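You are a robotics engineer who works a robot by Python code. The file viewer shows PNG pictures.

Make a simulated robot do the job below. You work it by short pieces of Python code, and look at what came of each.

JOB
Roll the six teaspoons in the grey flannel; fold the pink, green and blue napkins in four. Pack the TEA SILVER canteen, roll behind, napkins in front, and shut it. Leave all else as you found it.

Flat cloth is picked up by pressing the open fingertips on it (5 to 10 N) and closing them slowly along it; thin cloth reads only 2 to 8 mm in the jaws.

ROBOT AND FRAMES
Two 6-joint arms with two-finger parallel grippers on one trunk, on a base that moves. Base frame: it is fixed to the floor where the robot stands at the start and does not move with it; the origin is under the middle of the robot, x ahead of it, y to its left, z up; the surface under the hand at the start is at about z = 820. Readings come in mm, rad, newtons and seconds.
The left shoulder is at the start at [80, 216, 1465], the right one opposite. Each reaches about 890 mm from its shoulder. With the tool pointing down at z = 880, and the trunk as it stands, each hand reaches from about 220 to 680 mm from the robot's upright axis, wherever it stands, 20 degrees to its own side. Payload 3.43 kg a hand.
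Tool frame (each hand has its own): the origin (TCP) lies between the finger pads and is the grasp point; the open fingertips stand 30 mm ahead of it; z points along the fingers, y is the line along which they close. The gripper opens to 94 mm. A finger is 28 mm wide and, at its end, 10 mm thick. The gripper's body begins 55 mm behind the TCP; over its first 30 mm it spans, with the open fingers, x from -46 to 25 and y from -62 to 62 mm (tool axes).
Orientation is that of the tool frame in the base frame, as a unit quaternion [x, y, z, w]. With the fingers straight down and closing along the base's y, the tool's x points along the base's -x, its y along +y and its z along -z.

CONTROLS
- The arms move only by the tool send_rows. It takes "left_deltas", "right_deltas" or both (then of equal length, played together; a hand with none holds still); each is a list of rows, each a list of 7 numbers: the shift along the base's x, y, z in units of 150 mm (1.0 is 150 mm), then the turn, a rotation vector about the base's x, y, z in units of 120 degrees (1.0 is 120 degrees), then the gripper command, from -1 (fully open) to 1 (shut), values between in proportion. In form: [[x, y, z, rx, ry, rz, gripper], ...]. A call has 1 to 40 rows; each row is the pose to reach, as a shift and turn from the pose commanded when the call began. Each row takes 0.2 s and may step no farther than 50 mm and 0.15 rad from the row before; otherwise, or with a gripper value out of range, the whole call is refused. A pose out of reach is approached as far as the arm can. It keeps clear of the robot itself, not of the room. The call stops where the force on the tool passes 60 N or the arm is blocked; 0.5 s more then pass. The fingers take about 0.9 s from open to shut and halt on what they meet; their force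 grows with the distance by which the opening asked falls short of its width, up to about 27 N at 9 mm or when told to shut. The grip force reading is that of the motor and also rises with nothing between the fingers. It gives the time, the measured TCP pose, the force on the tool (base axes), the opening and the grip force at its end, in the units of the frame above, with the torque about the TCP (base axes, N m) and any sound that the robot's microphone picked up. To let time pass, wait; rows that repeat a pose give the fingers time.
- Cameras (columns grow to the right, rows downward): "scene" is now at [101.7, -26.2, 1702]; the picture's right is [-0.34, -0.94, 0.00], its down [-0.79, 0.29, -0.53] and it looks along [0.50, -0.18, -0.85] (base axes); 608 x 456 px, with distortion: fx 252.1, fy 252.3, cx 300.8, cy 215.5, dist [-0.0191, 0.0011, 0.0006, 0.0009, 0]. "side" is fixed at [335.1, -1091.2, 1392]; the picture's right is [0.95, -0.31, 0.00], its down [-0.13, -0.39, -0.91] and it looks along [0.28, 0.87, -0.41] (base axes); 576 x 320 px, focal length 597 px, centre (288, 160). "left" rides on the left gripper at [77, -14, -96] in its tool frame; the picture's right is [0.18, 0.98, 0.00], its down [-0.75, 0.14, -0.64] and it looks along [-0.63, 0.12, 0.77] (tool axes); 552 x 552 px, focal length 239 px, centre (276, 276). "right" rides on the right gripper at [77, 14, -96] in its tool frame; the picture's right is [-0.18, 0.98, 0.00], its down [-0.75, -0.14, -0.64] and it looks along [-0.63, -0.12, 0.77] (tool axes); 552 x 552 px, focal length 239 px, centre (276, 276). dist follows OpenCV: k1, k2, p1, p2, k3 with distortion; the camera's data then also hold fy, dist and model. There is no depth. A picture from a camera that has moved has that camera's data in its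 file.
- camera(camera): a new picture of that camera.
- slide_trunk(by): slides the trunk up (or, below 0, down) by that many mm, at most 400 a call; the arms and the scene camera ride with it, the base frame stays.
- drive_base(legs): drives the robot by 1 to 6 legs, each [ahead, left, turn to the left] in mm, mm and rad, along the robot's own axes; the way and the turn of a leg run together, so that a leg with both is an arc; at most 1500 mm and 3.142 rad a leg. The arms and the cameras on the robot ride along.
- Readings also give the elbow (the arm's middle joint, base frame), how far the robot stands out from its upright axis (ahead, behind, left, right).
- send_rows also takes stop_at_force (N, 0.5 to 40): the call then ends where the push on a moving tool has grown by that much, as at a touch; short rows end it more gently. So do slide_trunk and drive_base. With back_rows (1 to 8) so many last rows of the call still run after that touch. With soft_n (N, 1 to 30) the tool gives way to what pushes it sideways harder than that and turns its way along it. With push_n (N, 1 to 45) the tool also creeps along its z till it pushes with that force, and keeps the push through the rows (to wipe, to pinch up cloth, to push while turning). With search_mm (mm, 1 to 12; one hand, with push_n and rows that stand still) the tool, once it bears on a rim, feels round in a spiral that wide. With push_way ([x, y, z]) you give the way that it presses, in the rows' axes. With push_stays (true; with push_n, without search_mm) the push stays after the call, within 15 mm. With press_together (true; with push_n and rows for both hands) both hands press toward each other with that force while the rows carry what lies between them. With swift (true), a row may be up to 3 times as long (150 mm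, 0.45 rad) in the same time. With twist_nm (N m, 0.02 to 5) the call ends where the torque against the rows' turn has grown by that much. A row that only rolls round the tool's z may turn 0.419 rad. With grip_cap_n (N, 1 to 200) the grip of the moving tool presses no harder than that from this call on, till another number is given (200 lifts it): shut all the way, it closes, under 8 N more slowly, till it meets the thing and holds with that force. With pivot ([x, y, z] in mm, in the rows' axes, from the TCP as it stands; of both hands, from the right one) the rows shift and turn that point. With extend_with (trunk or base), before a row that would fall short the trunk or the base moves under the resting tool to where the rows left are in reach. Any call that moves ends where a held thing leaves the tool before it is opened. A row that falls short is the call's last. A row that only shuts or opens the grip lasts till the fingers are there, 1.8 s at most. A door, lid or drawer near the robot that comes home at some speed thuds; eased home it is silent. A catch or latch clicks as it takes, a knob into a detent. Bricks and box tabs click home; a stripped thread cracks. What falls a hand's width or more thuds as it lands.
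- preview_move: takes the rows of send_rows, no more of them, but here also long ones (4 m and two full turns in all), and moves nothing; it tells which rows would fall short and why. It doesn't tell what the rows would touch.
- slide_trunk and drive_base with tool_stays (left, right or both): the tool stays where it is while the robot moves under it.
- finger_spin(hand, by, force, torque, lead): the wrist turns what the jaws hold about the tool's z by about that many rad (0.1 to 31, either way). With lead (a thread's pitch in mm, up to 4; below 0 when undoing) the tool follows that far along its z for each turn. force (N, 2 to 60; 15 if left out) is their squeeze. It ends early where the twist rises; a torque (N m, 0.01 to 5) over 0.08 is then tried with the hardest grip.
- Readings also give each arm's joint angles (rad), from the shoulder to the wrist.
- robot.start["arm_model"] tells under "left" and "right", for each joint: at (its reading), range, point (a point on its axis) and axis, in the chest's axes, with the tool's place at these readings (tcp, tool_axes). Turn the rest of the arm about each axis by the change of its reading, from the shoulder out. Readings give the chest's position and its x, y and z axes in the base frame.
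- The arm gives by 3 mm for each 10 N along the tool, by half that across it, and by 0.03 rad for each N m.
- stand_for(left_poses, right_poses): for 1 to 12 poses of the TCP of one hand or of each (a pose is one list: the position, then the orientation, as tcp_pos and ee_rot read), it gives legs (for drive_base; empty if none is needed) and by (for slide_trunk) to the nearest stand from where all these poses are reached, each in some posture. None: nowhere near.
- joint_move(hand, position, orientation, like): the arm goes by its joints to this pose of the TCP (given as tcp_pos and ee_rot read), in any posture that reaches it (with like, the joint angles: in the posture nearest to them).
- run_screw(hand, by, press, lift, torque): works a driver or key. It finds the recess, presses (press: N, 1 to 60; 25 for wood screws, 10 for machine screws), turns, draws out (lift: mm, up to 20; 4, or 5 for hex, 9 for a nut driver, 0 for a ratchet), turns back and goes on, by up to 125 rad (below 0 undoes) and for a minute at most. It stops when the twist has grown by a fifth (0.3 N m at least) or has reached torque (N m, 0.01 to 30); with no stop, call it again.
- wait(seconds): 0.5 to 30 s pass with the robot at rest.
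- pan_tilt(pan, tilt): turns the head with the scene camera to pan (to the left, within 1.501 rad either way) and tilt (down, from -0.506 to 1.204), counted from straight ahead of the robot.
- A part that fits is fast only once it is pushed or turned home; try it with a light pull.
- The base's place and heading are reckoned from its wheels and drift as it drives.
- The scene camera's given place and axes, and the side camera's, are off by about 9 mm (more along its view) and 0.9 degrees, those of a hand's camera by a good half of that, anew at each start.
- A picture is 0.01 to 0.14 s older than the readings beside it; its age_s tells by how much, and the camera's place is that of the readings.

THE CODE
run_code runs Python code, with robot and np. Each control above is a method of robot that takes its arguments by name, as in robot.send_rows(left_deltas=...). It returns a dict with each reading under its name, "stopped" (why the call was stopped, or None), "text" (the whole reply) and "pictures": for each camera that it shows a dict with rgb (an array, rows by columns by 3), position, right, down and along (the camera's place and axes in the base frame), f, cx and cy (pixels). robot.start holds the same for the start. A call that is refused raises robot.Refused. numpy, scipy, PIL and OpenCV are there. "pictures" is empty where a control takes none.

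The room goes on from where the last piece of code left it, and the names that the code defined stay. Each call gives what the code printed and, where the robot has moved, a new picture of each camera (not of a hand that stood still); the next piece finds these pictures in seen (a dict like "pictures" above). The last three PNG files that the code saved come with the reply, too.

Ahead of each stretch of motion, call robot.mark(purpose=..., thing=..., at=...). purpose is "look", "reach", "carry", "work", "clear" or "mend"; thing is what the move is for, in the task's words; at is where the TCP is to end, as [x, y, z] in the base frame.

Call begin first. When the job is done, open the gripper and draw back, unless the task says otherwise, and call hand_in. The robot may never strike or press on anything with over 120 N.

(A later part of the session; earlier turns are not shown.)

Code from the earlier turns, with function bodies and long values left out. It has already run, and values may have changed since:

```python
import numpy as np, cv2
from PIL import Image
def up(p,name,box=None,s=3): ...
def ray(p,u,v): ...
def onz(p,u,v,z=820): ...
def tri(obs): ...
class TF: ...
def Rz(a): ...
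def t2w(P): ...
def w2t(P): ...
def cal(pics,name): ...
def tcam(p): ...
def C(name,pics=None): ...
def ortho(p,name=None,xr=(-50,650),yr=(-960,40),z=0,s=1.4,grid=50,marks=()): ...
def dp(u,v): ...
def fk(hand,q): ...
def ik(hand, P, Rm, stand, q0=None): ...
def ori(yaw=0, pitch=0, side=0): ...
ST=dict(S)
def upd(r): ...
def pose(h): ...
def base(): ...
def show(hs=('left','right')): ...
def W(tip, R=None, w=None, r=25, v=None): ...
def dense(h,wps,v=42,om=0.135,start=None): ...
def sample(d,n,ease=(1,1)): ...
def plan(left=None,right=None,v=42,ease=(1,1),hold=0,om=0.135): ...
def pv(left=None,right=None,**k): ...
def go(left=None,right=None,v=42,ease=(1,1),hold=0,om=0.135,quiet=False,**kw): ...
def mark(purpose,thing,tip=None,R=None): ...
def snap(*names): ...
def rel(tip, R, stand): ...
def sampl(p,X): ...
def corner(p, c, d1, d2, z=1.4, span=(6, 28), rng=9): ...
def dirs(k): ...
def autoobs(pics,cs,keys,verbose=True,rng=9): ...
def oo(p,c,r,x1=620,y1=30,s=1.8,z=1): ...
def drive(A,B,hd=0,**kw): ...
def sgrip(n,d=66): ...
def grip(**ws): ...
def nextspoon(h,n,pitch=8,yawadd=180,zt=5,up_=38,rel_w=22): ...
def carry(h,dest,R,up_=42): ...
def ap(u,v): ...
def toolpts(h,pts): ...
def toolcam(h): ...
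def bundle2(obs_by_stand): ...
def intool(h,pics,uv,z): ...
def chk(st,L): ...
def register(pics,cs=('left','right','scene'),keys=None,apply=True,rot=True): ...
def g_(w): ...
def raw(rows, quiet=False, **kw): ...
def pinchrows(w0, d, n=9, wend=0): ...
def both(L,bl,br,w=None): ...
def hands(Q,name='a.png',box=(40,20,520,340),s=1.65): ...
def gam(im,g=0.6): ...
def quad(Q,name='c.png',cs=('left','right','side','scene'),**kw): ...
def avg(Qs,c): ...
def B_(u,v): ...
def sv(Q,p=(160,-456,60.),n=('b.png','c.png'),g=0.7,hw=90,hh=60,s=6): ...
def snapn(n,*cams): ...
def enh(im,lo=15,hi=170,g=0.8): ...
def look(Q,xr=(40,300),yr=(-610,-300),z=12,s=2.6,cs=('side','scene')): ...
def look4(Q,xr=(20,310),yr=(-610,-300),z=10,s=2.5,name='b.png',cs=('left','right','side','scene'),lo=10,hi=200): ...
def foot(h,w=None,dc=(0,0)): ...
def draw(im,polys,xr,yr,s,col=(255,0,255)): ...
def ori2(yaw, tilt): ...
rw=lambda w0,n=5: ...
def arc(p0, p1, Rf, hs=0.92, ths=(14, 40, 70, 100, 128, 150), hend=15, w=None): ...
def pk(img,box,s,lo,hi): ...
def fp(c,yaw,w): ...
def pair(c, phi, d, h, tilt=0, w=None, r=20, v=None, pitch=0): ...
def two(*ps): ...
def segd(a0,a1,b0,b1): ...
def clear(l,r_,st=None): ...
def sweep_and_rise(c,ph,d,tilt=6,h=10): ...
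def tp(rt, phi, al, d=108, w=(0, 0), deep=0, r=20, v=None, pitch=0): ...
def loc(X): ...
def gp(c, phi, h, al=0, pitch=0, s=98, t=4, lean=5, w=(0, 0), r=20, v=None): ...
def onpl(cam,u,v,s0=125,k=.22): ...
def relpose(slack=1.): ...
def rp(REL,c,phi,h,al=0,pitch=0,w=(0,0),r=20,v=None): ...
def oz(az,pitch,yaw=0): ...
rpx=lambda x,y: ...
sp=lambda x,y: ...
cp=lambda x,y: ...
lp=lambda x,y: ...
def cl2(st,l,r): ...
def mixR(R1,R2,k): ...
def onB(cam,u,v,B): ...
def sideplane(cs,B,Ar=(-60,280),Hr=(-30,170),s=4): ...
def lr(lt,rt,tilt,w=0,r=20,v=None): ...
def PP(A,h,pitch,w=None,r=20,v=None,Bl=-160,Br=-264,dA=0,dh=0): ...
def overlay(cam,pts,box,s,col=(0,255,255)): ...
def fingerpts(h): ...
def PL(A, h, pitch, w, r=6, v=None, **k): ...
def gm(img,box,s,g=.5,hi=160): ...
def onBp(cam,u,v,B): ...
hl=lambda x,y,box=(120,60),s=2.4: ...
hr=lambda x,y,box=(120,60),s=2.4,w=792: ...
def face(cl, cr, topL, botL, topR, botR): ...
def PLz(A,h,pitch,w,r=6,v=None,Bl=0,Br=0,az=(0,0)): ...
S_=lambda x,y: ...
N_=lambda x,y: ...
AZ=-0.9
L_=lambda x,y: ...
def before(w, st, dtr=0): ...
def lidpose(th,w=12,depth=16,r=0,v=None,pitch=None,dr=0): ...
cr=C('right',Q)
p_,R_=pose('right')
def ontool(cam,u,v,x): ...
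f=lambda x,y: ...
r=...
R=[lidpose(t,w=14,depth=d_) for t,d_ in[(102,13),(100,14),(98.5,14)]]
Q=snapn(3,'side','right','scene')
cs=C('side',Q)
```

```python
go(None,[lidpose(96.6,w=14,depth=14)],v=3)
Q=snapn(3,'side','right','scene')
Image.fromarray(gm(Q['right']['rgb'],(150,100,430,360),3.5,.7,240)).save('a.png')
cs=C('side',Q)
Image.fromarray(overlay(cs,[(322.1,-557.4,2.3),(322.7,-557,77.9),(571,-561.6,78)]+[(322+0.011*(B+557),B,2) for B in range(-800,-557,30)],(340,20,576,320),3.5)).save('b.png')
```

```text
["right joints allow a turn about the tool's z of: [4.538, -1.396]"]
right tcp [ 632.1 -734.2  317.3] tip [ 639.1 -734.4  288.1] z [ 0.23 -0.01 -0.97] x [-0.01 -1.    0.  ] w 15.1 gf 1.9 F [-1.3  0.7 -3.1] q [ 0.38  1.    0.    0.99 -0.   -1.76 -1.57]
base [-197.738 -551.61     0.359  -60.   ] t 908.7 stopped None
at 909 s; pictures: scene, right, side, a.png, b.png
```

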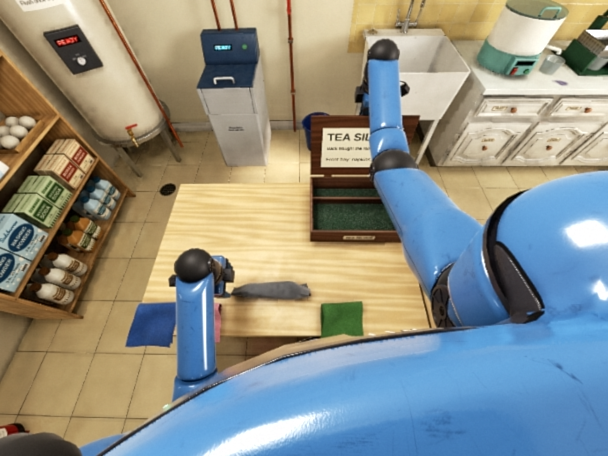

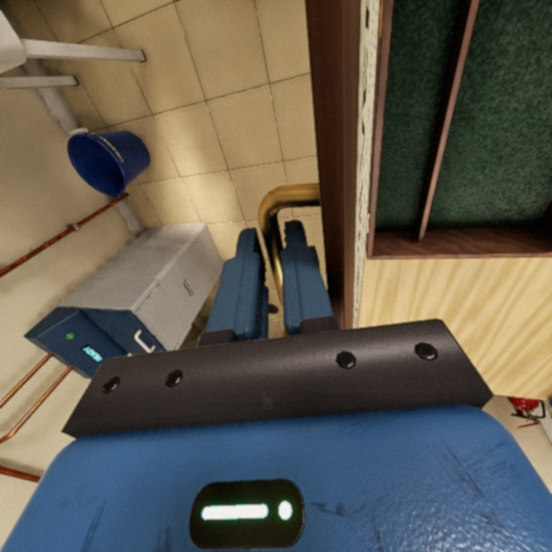

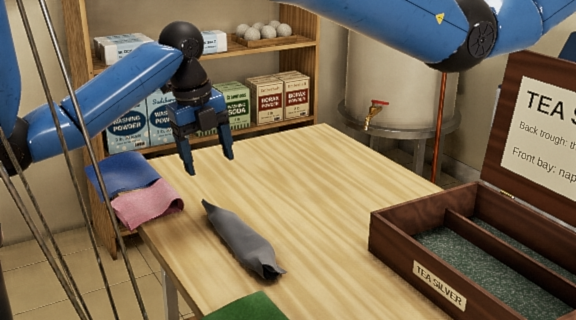

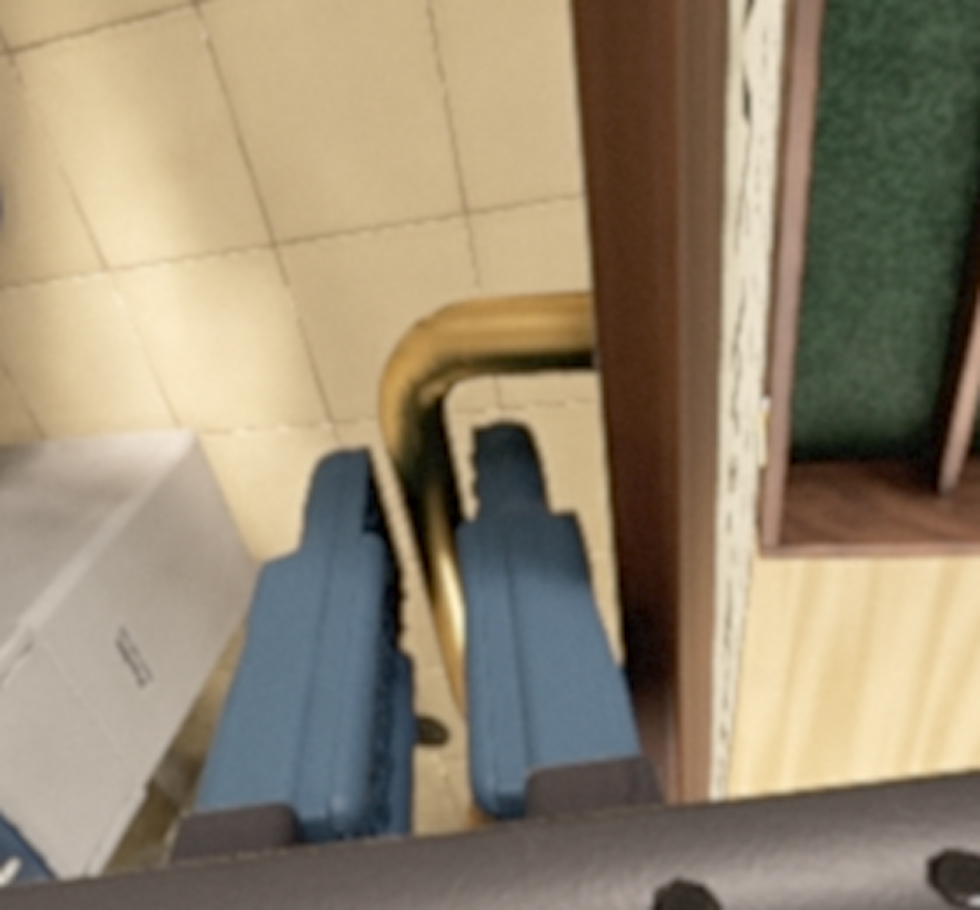

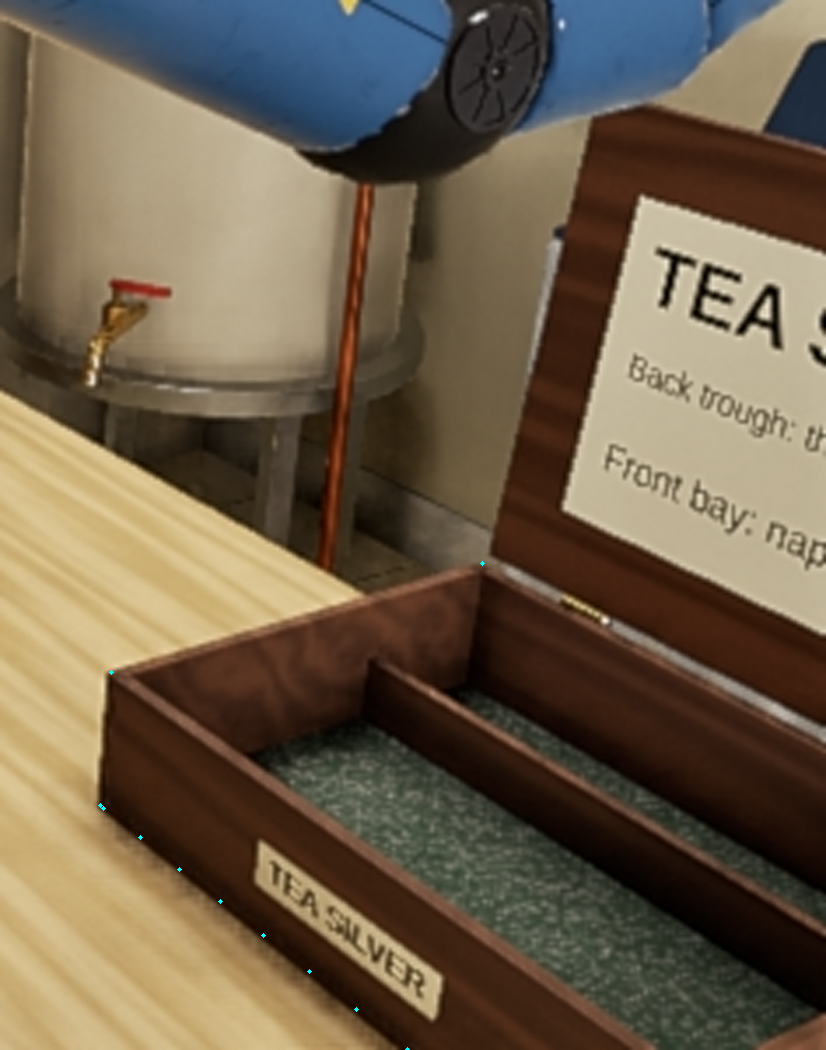

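```python
LID_OPEN=(pose('right')[0].copy(),base().copy())
mark('clear','lid of the TEA SILVER canteen',(622,-734,352),ori(90,13))
Ra=lambda p:Rz(np.radians(AZ))@ori(90,p)
R=[W((635,-734.3,297),Ra(12.5),15,r=3,v=6),W((630.5,-734.2,316),Ra(13),15,r=5,v=12),W((619,-734,358),Ra(16),16,r=14,v=22)]
R2=[W((540,-715,362),Ra(30),25,r=50),W((300,-600,190),ori(90,22),60,r=60),W((137,-537,100),ori(90,11),70)]
r=pv(None,R+R2)
if 'every row' in r['text']:
    go(None,R,ease=(1,0),quiet=True)
    mark('reach','roll of teaspoons',(137,-537,3),ori(90,0))
    go(None,R2,ease=(0,1))
Q=snapn(6,'side','right','scene','left')
up(Q['scene'],'b.png',(280,100,460,260),7)
hands(Q,'a.png',box=(100,60,460,340),s=2.2)
Image.fromarray(gm(Q['side']['rgb'],(355,140,576,320),5.5,.7,220)).save('c.png')
```

```text
21 rows: right hand would fall short: row 9, 10, 11, 12, 13 (row 9: joint 5 at its end (1 is at the shoulder); short by 21.0 mm and 0.017 rad; another posture of the arm reaches the last pose; with extend_with the robot looks for a place from which the rows are in reach)
at 909 s; pictures: scene, side, b.png, a.png, c.png
```

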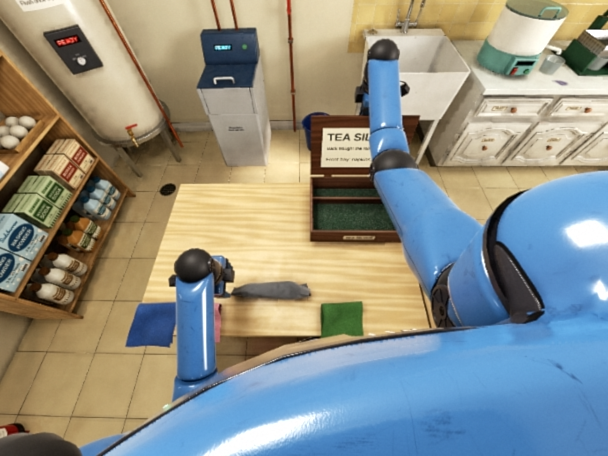

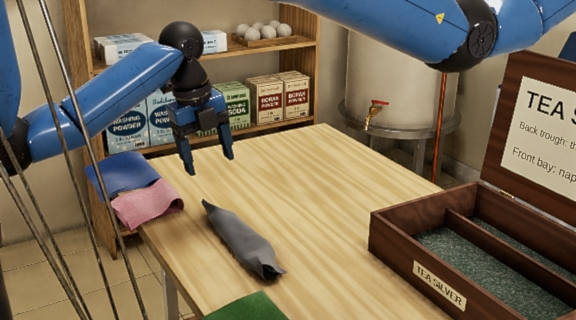

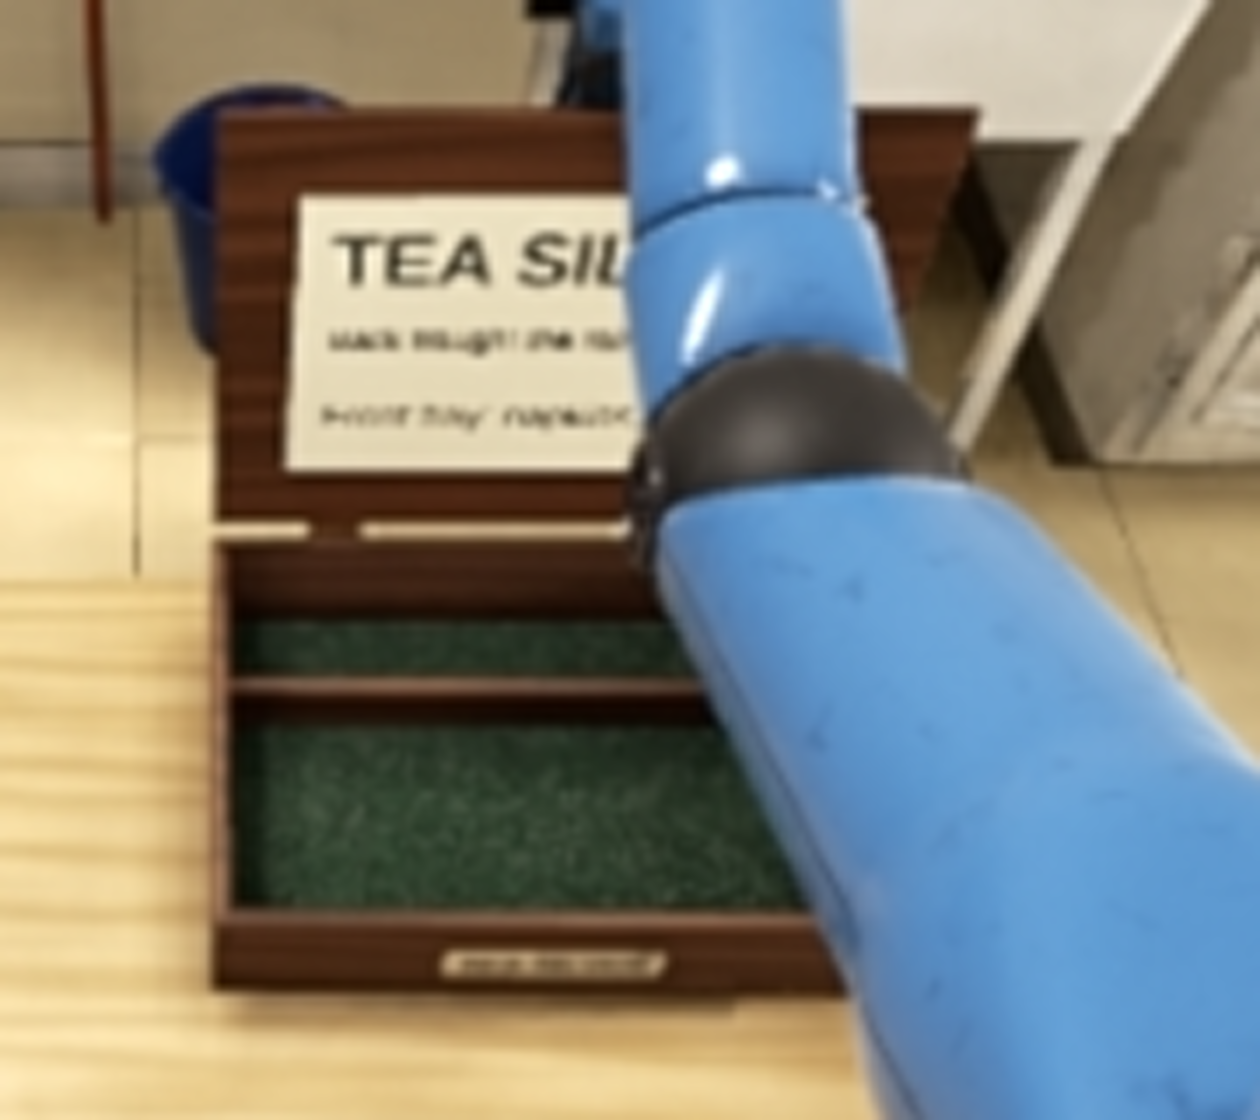

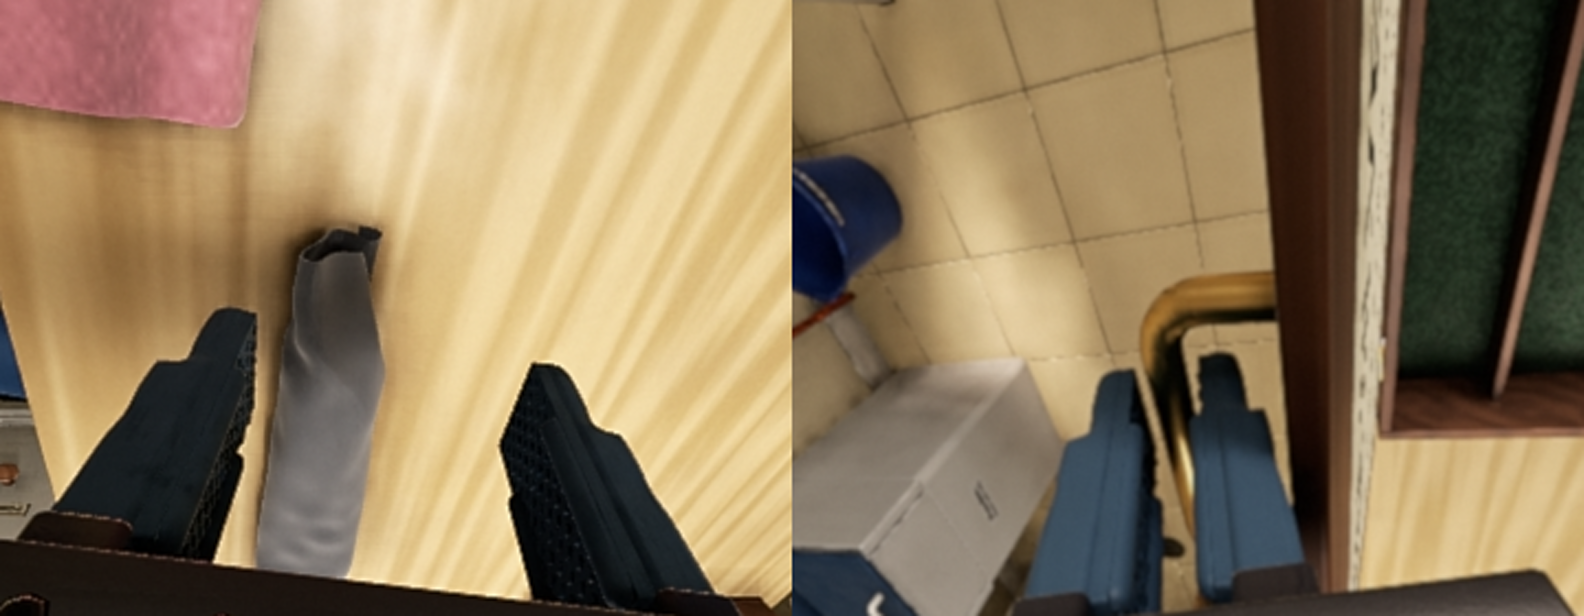

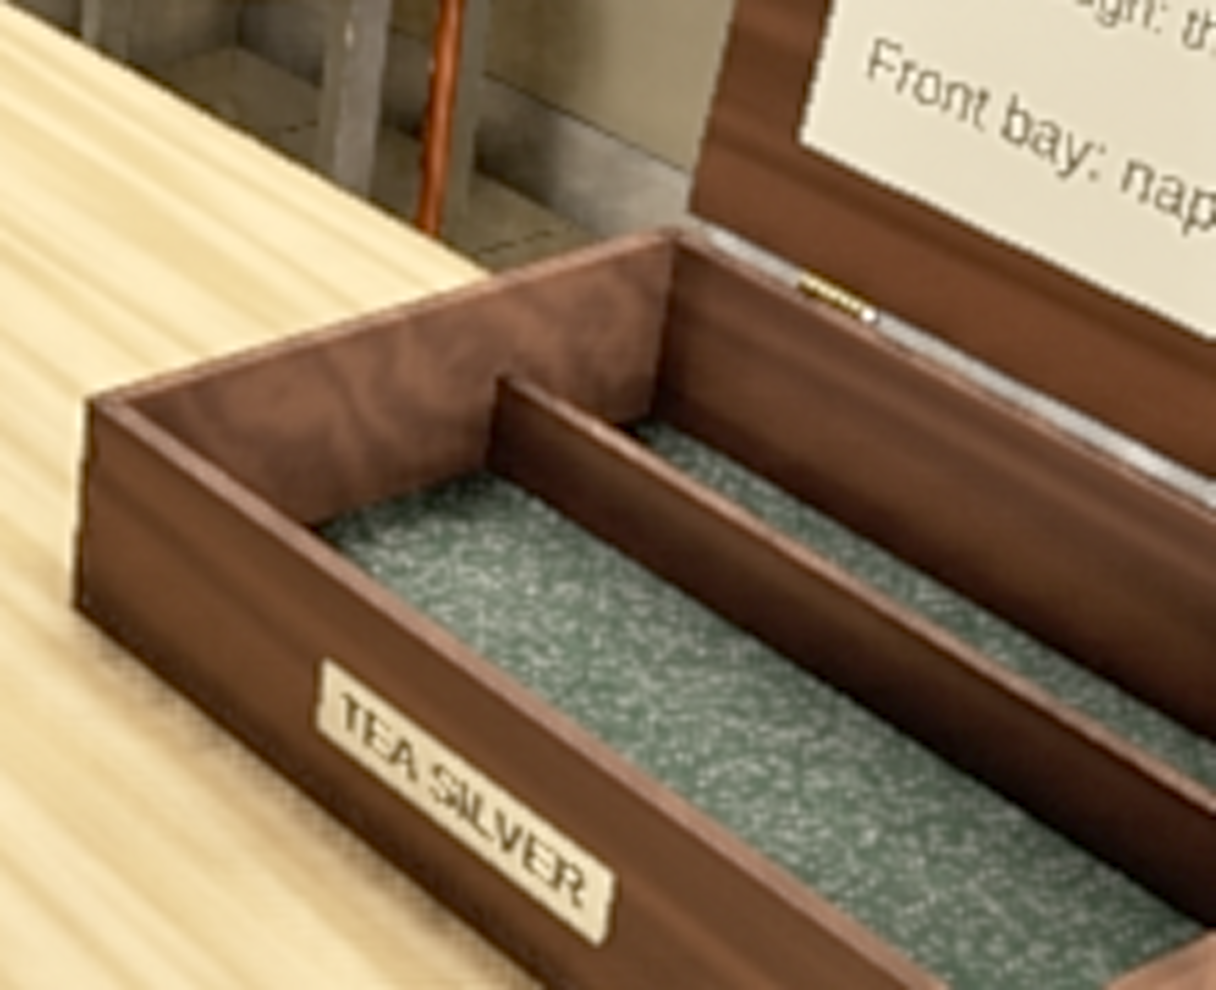

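```python
cs=C('side',Q);cr=C('right',Q);sc=C('scene',Q)
S_=lambda x,y:(cs,355+x/5.5,140+y/5.5);R_=lambda x,y:(cr,100+(x-792)/2.2,60+y/2.2);N_=lambda x,y:(sc,280+x/7,100+y/7)
for k,v in {'div top L':[S_(505,376),R_(1497,398),N_(232,686)],'back inner top L':[S_(674,238),R_(1393,430),N_(228,546)],'back inner floor L':[S_(652,422),R_(1400,377),N_(240,622)],'front inner top L':[S_(118,404),N_(228,912)]}.items():
    X,e=tri(v);print(k,X.round(1),[tuple(x) for x in e])
print('on wall',[onBp(*S_(*p),-568.5) for p in[(497,377),(512,373),(487,470),(652,422),(674,238),(118,404),(310,530)]])
print('lid edge',[onBp(*S_(*p),-562) for p in[(690,212),(740,0)]],onBp(*N_(218,110),-562),onBp(*N_(980,108),-911))
print('back inner top',[onz(*R_(*p),78).round(1) for p in[(1424,20),(1396,420)]],'floor back',[onz(*R_(*p),9).round(1) for p in[(1400,377),(1490,375)]])
print('divider top',[onz(*R_(*p),45).round(1) for p in[(1494,390),(1570,10),(1580,10)]])
```

```text
div top L [ 487.7 -569.    46.7] [(np.float64(-0.6), np.float64(-0.6)), (np.float64(-1.0), np.float64(0.0)), (np.float64(0.4), np.float64(0.2))]
back inner top L [ 560.7 -567.7   80. ] [(np.float64(-1.0), np.float64(-0.8)), (np.float64(-1.3), np.float64(-0.0)), (np.float64(0.5), np.float64(0.3))]
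back inner floor L [ 552.9 -575.9   18. ] [(np.float64(-1.2), np.float64(-2.3)), (np.float64(-1.9), np.float64(-1.2)), (np.float64(0.4), np.float64(0.8))]
front inner top L [ 328.4 -562.3   76.1] [(np.float64(-0.2), np.float64(0.1)), (np.float64(0.0), np.float64(-0.1))]
on wall [array([ 486.4, -568.5,   45.3]), array([ 493.3, -568.5,   45. ]), array([ 487.6, -568.5,    9.1]), array([ 566.4, -568.5,    5.4]), array([ 562.8, -568.5,   78.3]), array([ 323.5, -568.5,   80.7]), array([ 409.2, -568.5,    9.5])]
lid edge [array([ 576.7, -562. ,   82. ]), array([ 584.8, -562. ,  159. ])] [ 828.6 -562.   172.1] [ 617.3 -911.   323.1]
back inner top [array([ 558.3, -795.6,   78. ]), array([ 557. , -574.9,   78. ])] floor back [array([ 548.6, -567.8,    9. ]), array([ 483.4, -565.2,    9. ])]
divider top [array([ 488.9, -574.8,   45. ]), array([ 490.9, -784.8,   45. ]), array([ 486.8, -784. ,   45. ])]
at 909 s; pictures: none, as the robot has not moved
```

```python
R=[W((635,-734.3,297),Ra(12.5),15,r=3,v=6),W((630.5,-734.2,316),Ra(13),15,r=5,v=12),W((620,-734,354),Ra(19),16,r=12,v=22)]
R2=[W((565,-722,352),Ra(34),22,r=35),W((330,-610,195),ori(90,30),50,r=60),W((137,-537,95),ori(90,10),66)]
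r=pv(None,R+R2)
if 'every row' in r['text']:
    mark('clear','lid of the TEA SILVER canteen',(620,-734,354),ori(90,19))
    go(None,R,ease=(1,0),quiet=True)
    mark('reach','roll of teaspoons',(137,-537,3),ori(90,0))
    go(None,R2,ease=(0,1))
Q=snapn(6,'side','right','scene','left')
up(Q['scene'],'b.png',(280,100,460,260),7)
hands(Q,'a.png',box=(100,60,460,340),s=2.2)
look4(Q,(70,210),(-590,-260),15,2.4,'c.png',lo=10,hi=220)
```

```text
21 rows: every row is in reach
["right joints allow a turn about the tool's z of: [4.538, -1.396]"]
["right joints allow a turn about the tool's z of: [3.665, -2.269]"]
right tcp [ 132.5 -536.4  125.3] tip [ 137.6 -536.5   95.7] z [ 0.17 -0.   -0.99] x [-0. -1.  0.] w 66.3 gf 0.1 F [ 0.5 -0.  -0.1] q [-0.56 -0.29  0.    2.29 -0.15 -1.9  -0.7 ]
base [-197.738 -551.61     0.359  -60.   ] t 914.6 stopped None
at 915 s; pictures: scene, right, side, b.png, a.png, c.png
```

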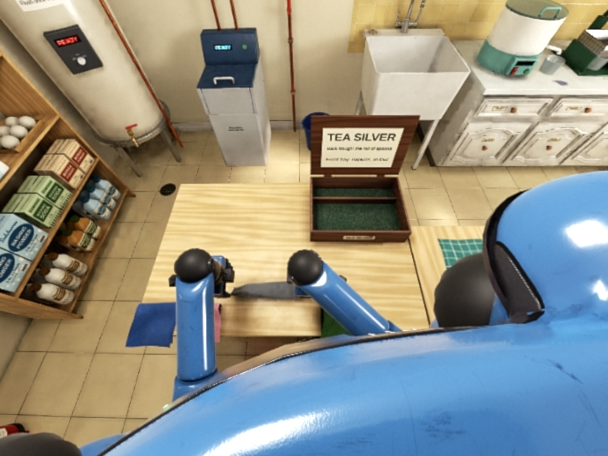

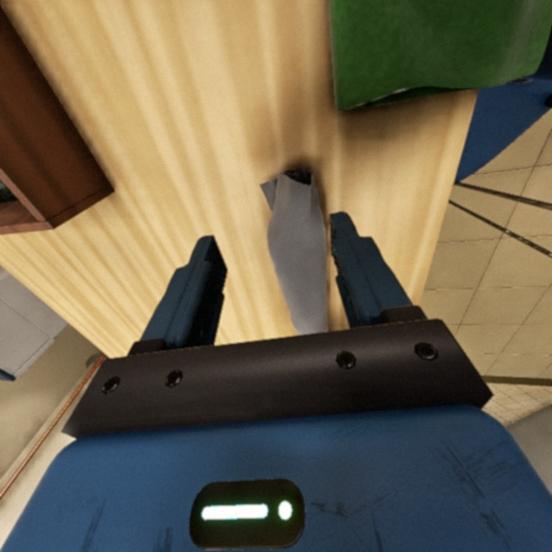

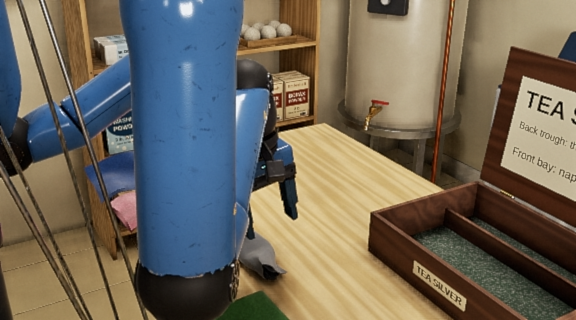

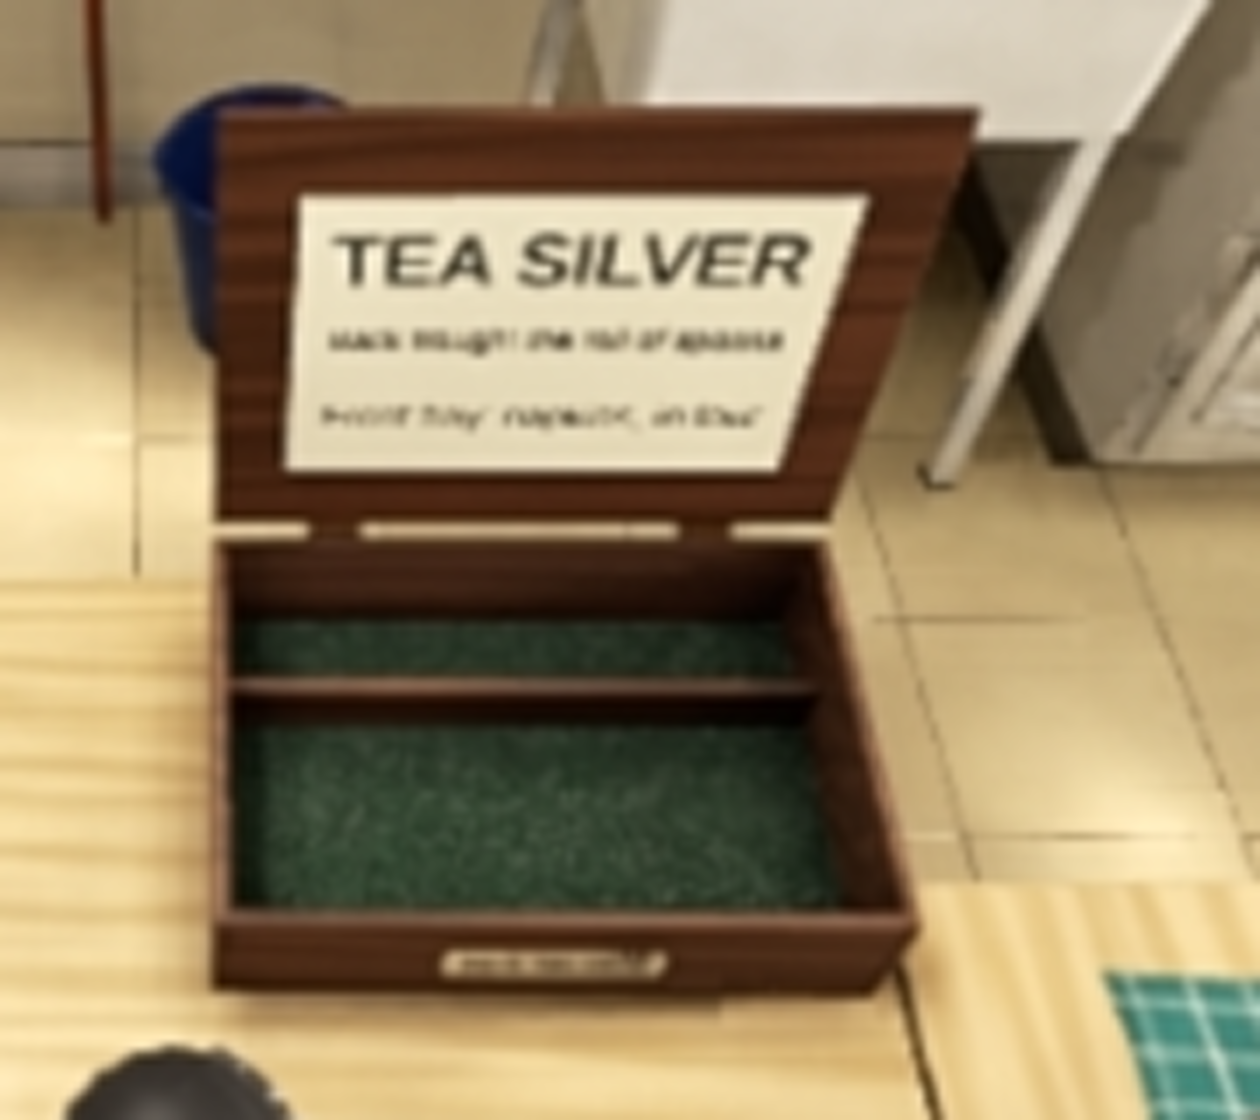

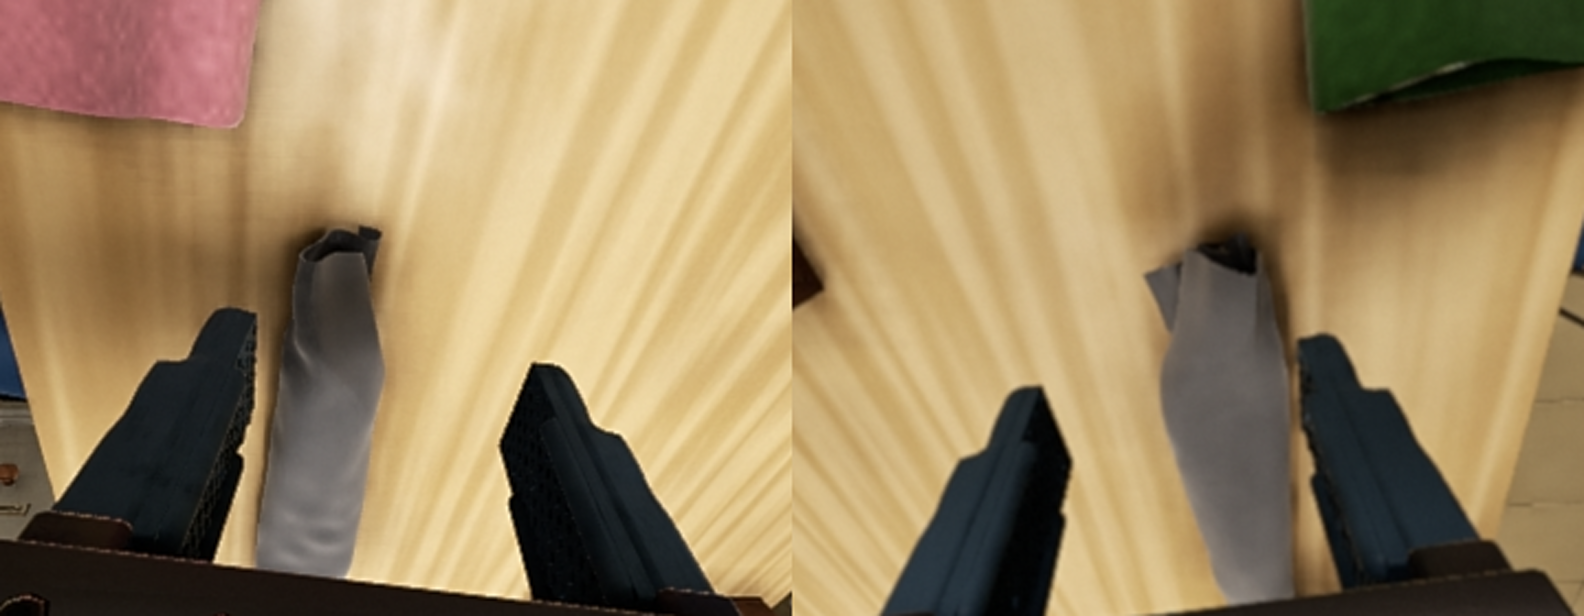

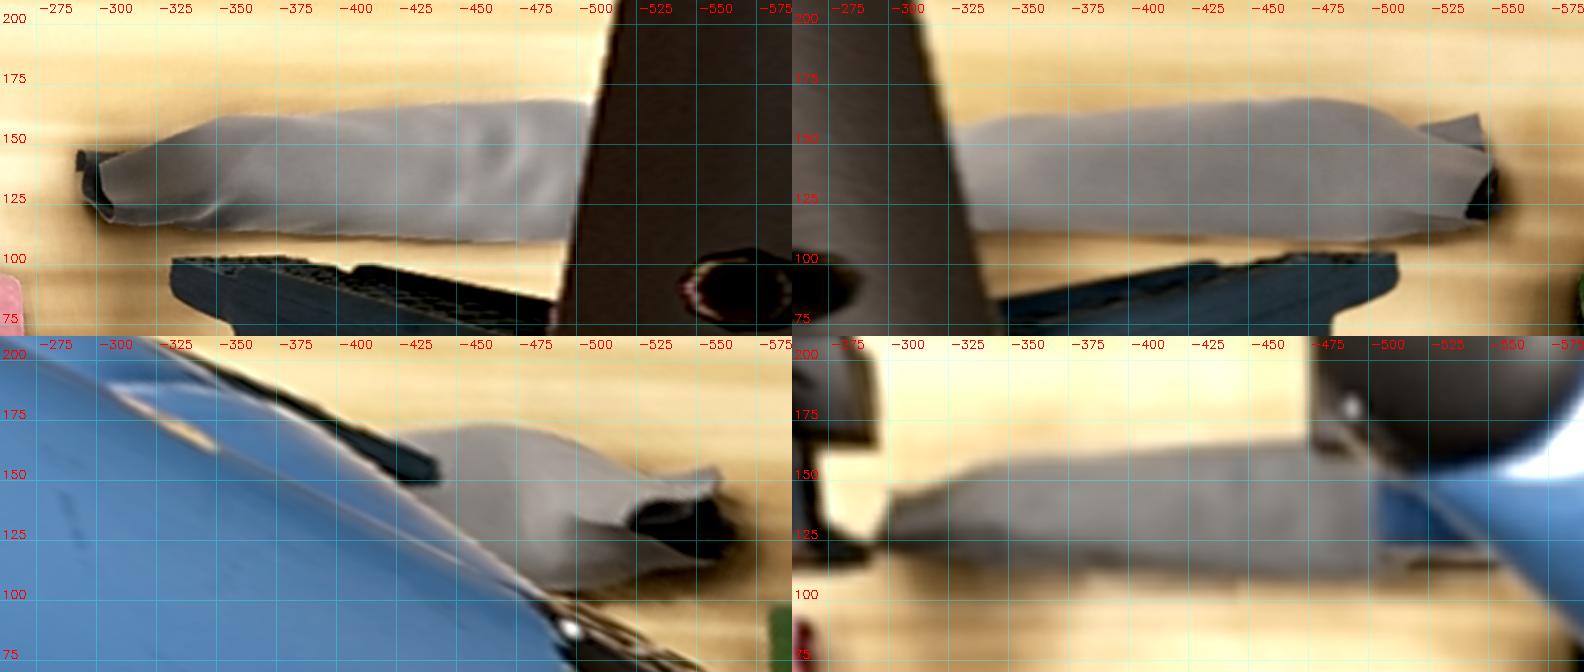

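```python
L=[W([133,-309.5,48],ori(-90,2),48,r=15),W([133,-309.5,3.2],ori(-90),48,v=18)]
R=[W([139,-538,48],ori(90,2),58,r=15),W([139,-538,3.2],ori(90),58,v=18)]
r=pv(L,R,v=26)
if 'every row' in r['text']:
    go(L,R,v=26)
Q=snapn(3,'side','left','right')
hands(Q,'a.png',(120,120,440,330),2.5)
```

```text
7 rows: every row is in reach
["left joints allow a turn about the tool's z of: [1.396, -4.538]", "right joints allow a turn about the tool's z of: [3.665, -2.094]"]
left tcp [ 133.  -309.4   33. ] tip [ 133.1 -309.4    3. ] z [ 0.  0. -1.] x [-0.  1.  0.] w 48.4 gf 0.1 F [ 0.2 -1.4  1.2] q [-0.33 -0.07  0.    1.81 -0.   -1.74 -1.6 ]
right tcp [ 138.5 -538.7   33.3] tip [ 138.5 -538.5    3.3] z [ 0.    0.01 -1.  ] x [-0.   -1.   -0.01] w 57.7 gf 0.0 F [-0.4  0.1  1.7] q [-0.43 -0.27  0.    1.99  0.   -1.72 -0.78]
base [-197.738 -551.61     0.359  -60.   ] t 916.4 stopped None
at 916 s; pictures: scene, right, left, side, a.png
```

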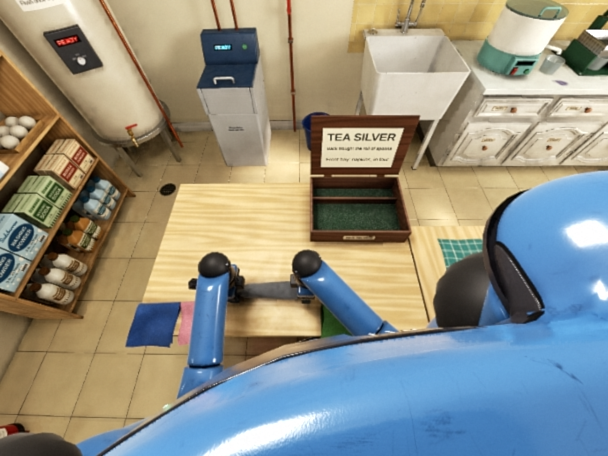

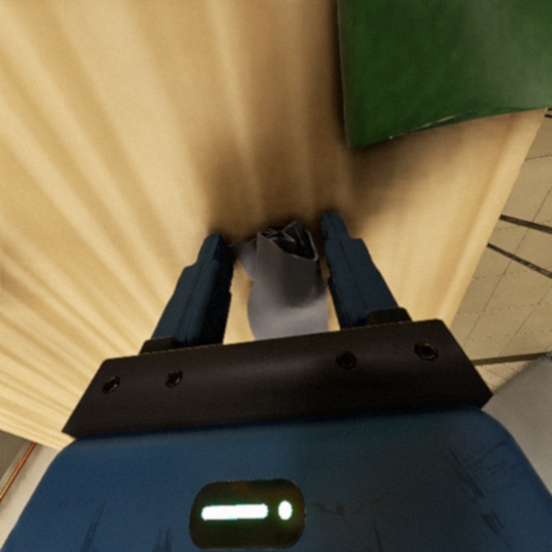

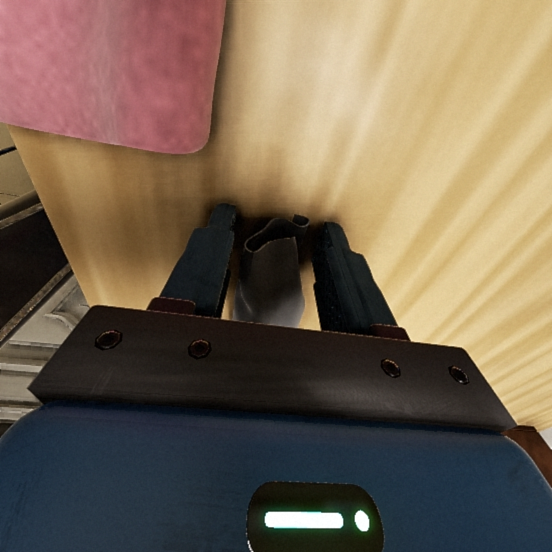

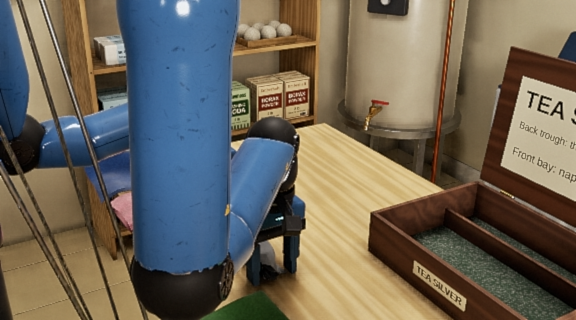

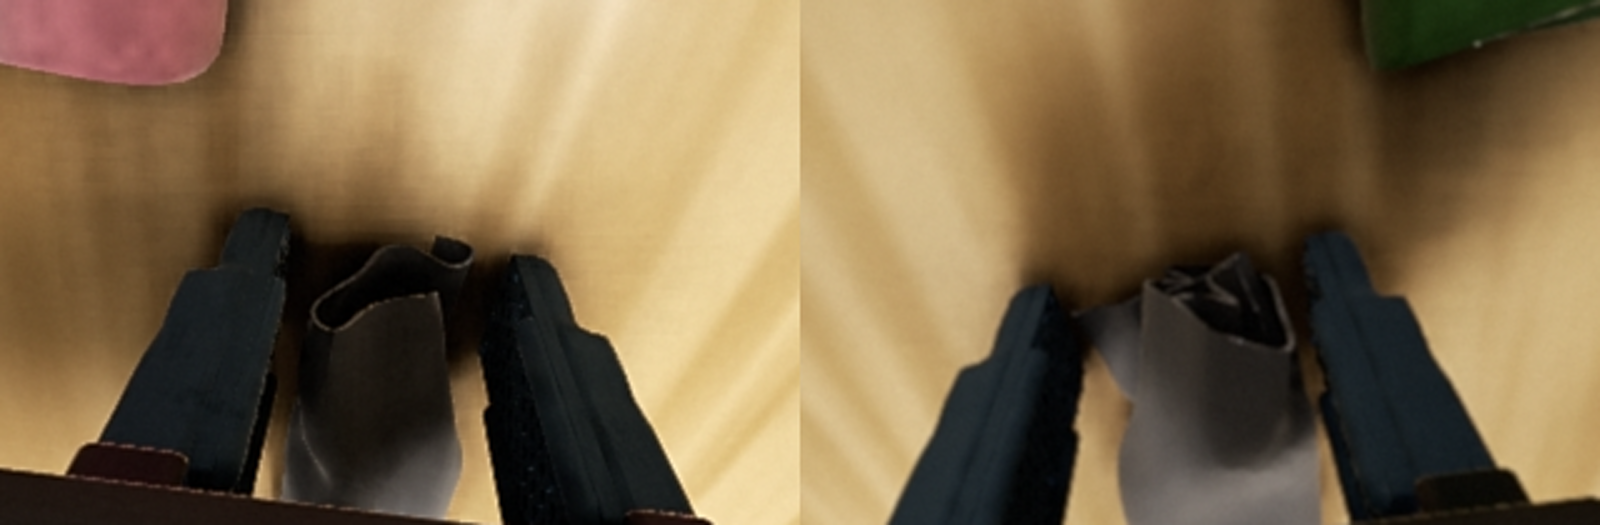

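```python
mark('carry','roll of teaspoons',(528,-618,22),ori(-90,16))
rw2=lambda w0,dB:[(0,dB*k,0.3,w) for k,w in ((.2,w0*.8),(.4,w0*.6),(.7,w0*.42),(1,w0*.27),(1,0))]
raw({'left':rw2(48,-2),'right':rw2(58,1.5)},grip_cap_n=15)
if 2.5<min(ST['left_width'],ST['right_width']) and max(ST['left_width'],ST['right_width'])<10:
    L=[W([133.5,-312,20],ori(-90,2),r=10),W([136,-313,52],ori(-90,8))]
    R=[W([138.5,-536.5,20],ori(90,2),r=10),W([138,-536,52],ori(90,8))]
    go(L,R,v=12)
Q=snapn(3,'side','left','right','scene')
Image.fromarray(np.hstack([gm(Q['left']['rgb'],(170,150,390,340),3.6,.6,230),gm(Q['right']['rgb'],(170,150,390,340),3.6,.6,230)])).save('a.png')
up(gam(Q['scene']['rgb'],.8),'c.png',(190,240,350,340),7)
```

```text
left tcp [ 133.1 -311.3   33.6] tip [ 133.2 -311.2    3.6] z [ 0.  0. -1.] x [-0.  1.  0.] w 6.8 gf 16.0 F [-0.2 -1.1  0.7] q [-0.33 -0.07  0.    1.82 -0.   -1.74 -1.6 ]
right tcp [ 138.7 -536.4   34.8] tip [ 138.8 -536.4    4.8] z [ 0.  0. -1.] x [-0. -1. -0.] w 7.0 gf 14.6 F [-0.7  0.1  3.5] q [-0.43 -0.26  0.    1.99  0.   -1.73 -0.78]
base [-197.738 -551.61     0.359  -60.   ] t 929.4 stopped None
["left joints allow a turn about the tool's z of: [1.396, -4.538]", "right joints allow a turn about the tool's z of: [3.665, -2.269]"]
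left tcp [ 131.6 -313.    81.7] tip [ 135.7 -313.1   52. ] z [ 0.14 -0.   -0.99] x [-0.  1. -0.] w 6.8 gf 15.6 F [ 0.   0.1 -1.4] q [-0.34 -0.13  0.    2.02  0.01 -1.75 -1.59]
right tcp [ 133.7 -536.6   80.6] tip [ 137.8 -536.5   50.9] z [ 0.14  0.   -0.99] x [-0. -1. -0.] w 6.8 gf 14.2 F [ 1.3  1.6 -1.4] q [-0.53 -0.31  0.    2.17 -0.11 -1.77 -0.71]
base [-197.738 -551.61     0.359  -60.   ] t 931.1 stopped None
at 932 s; pictures: scene, right, left, side, a.png, c.png
```

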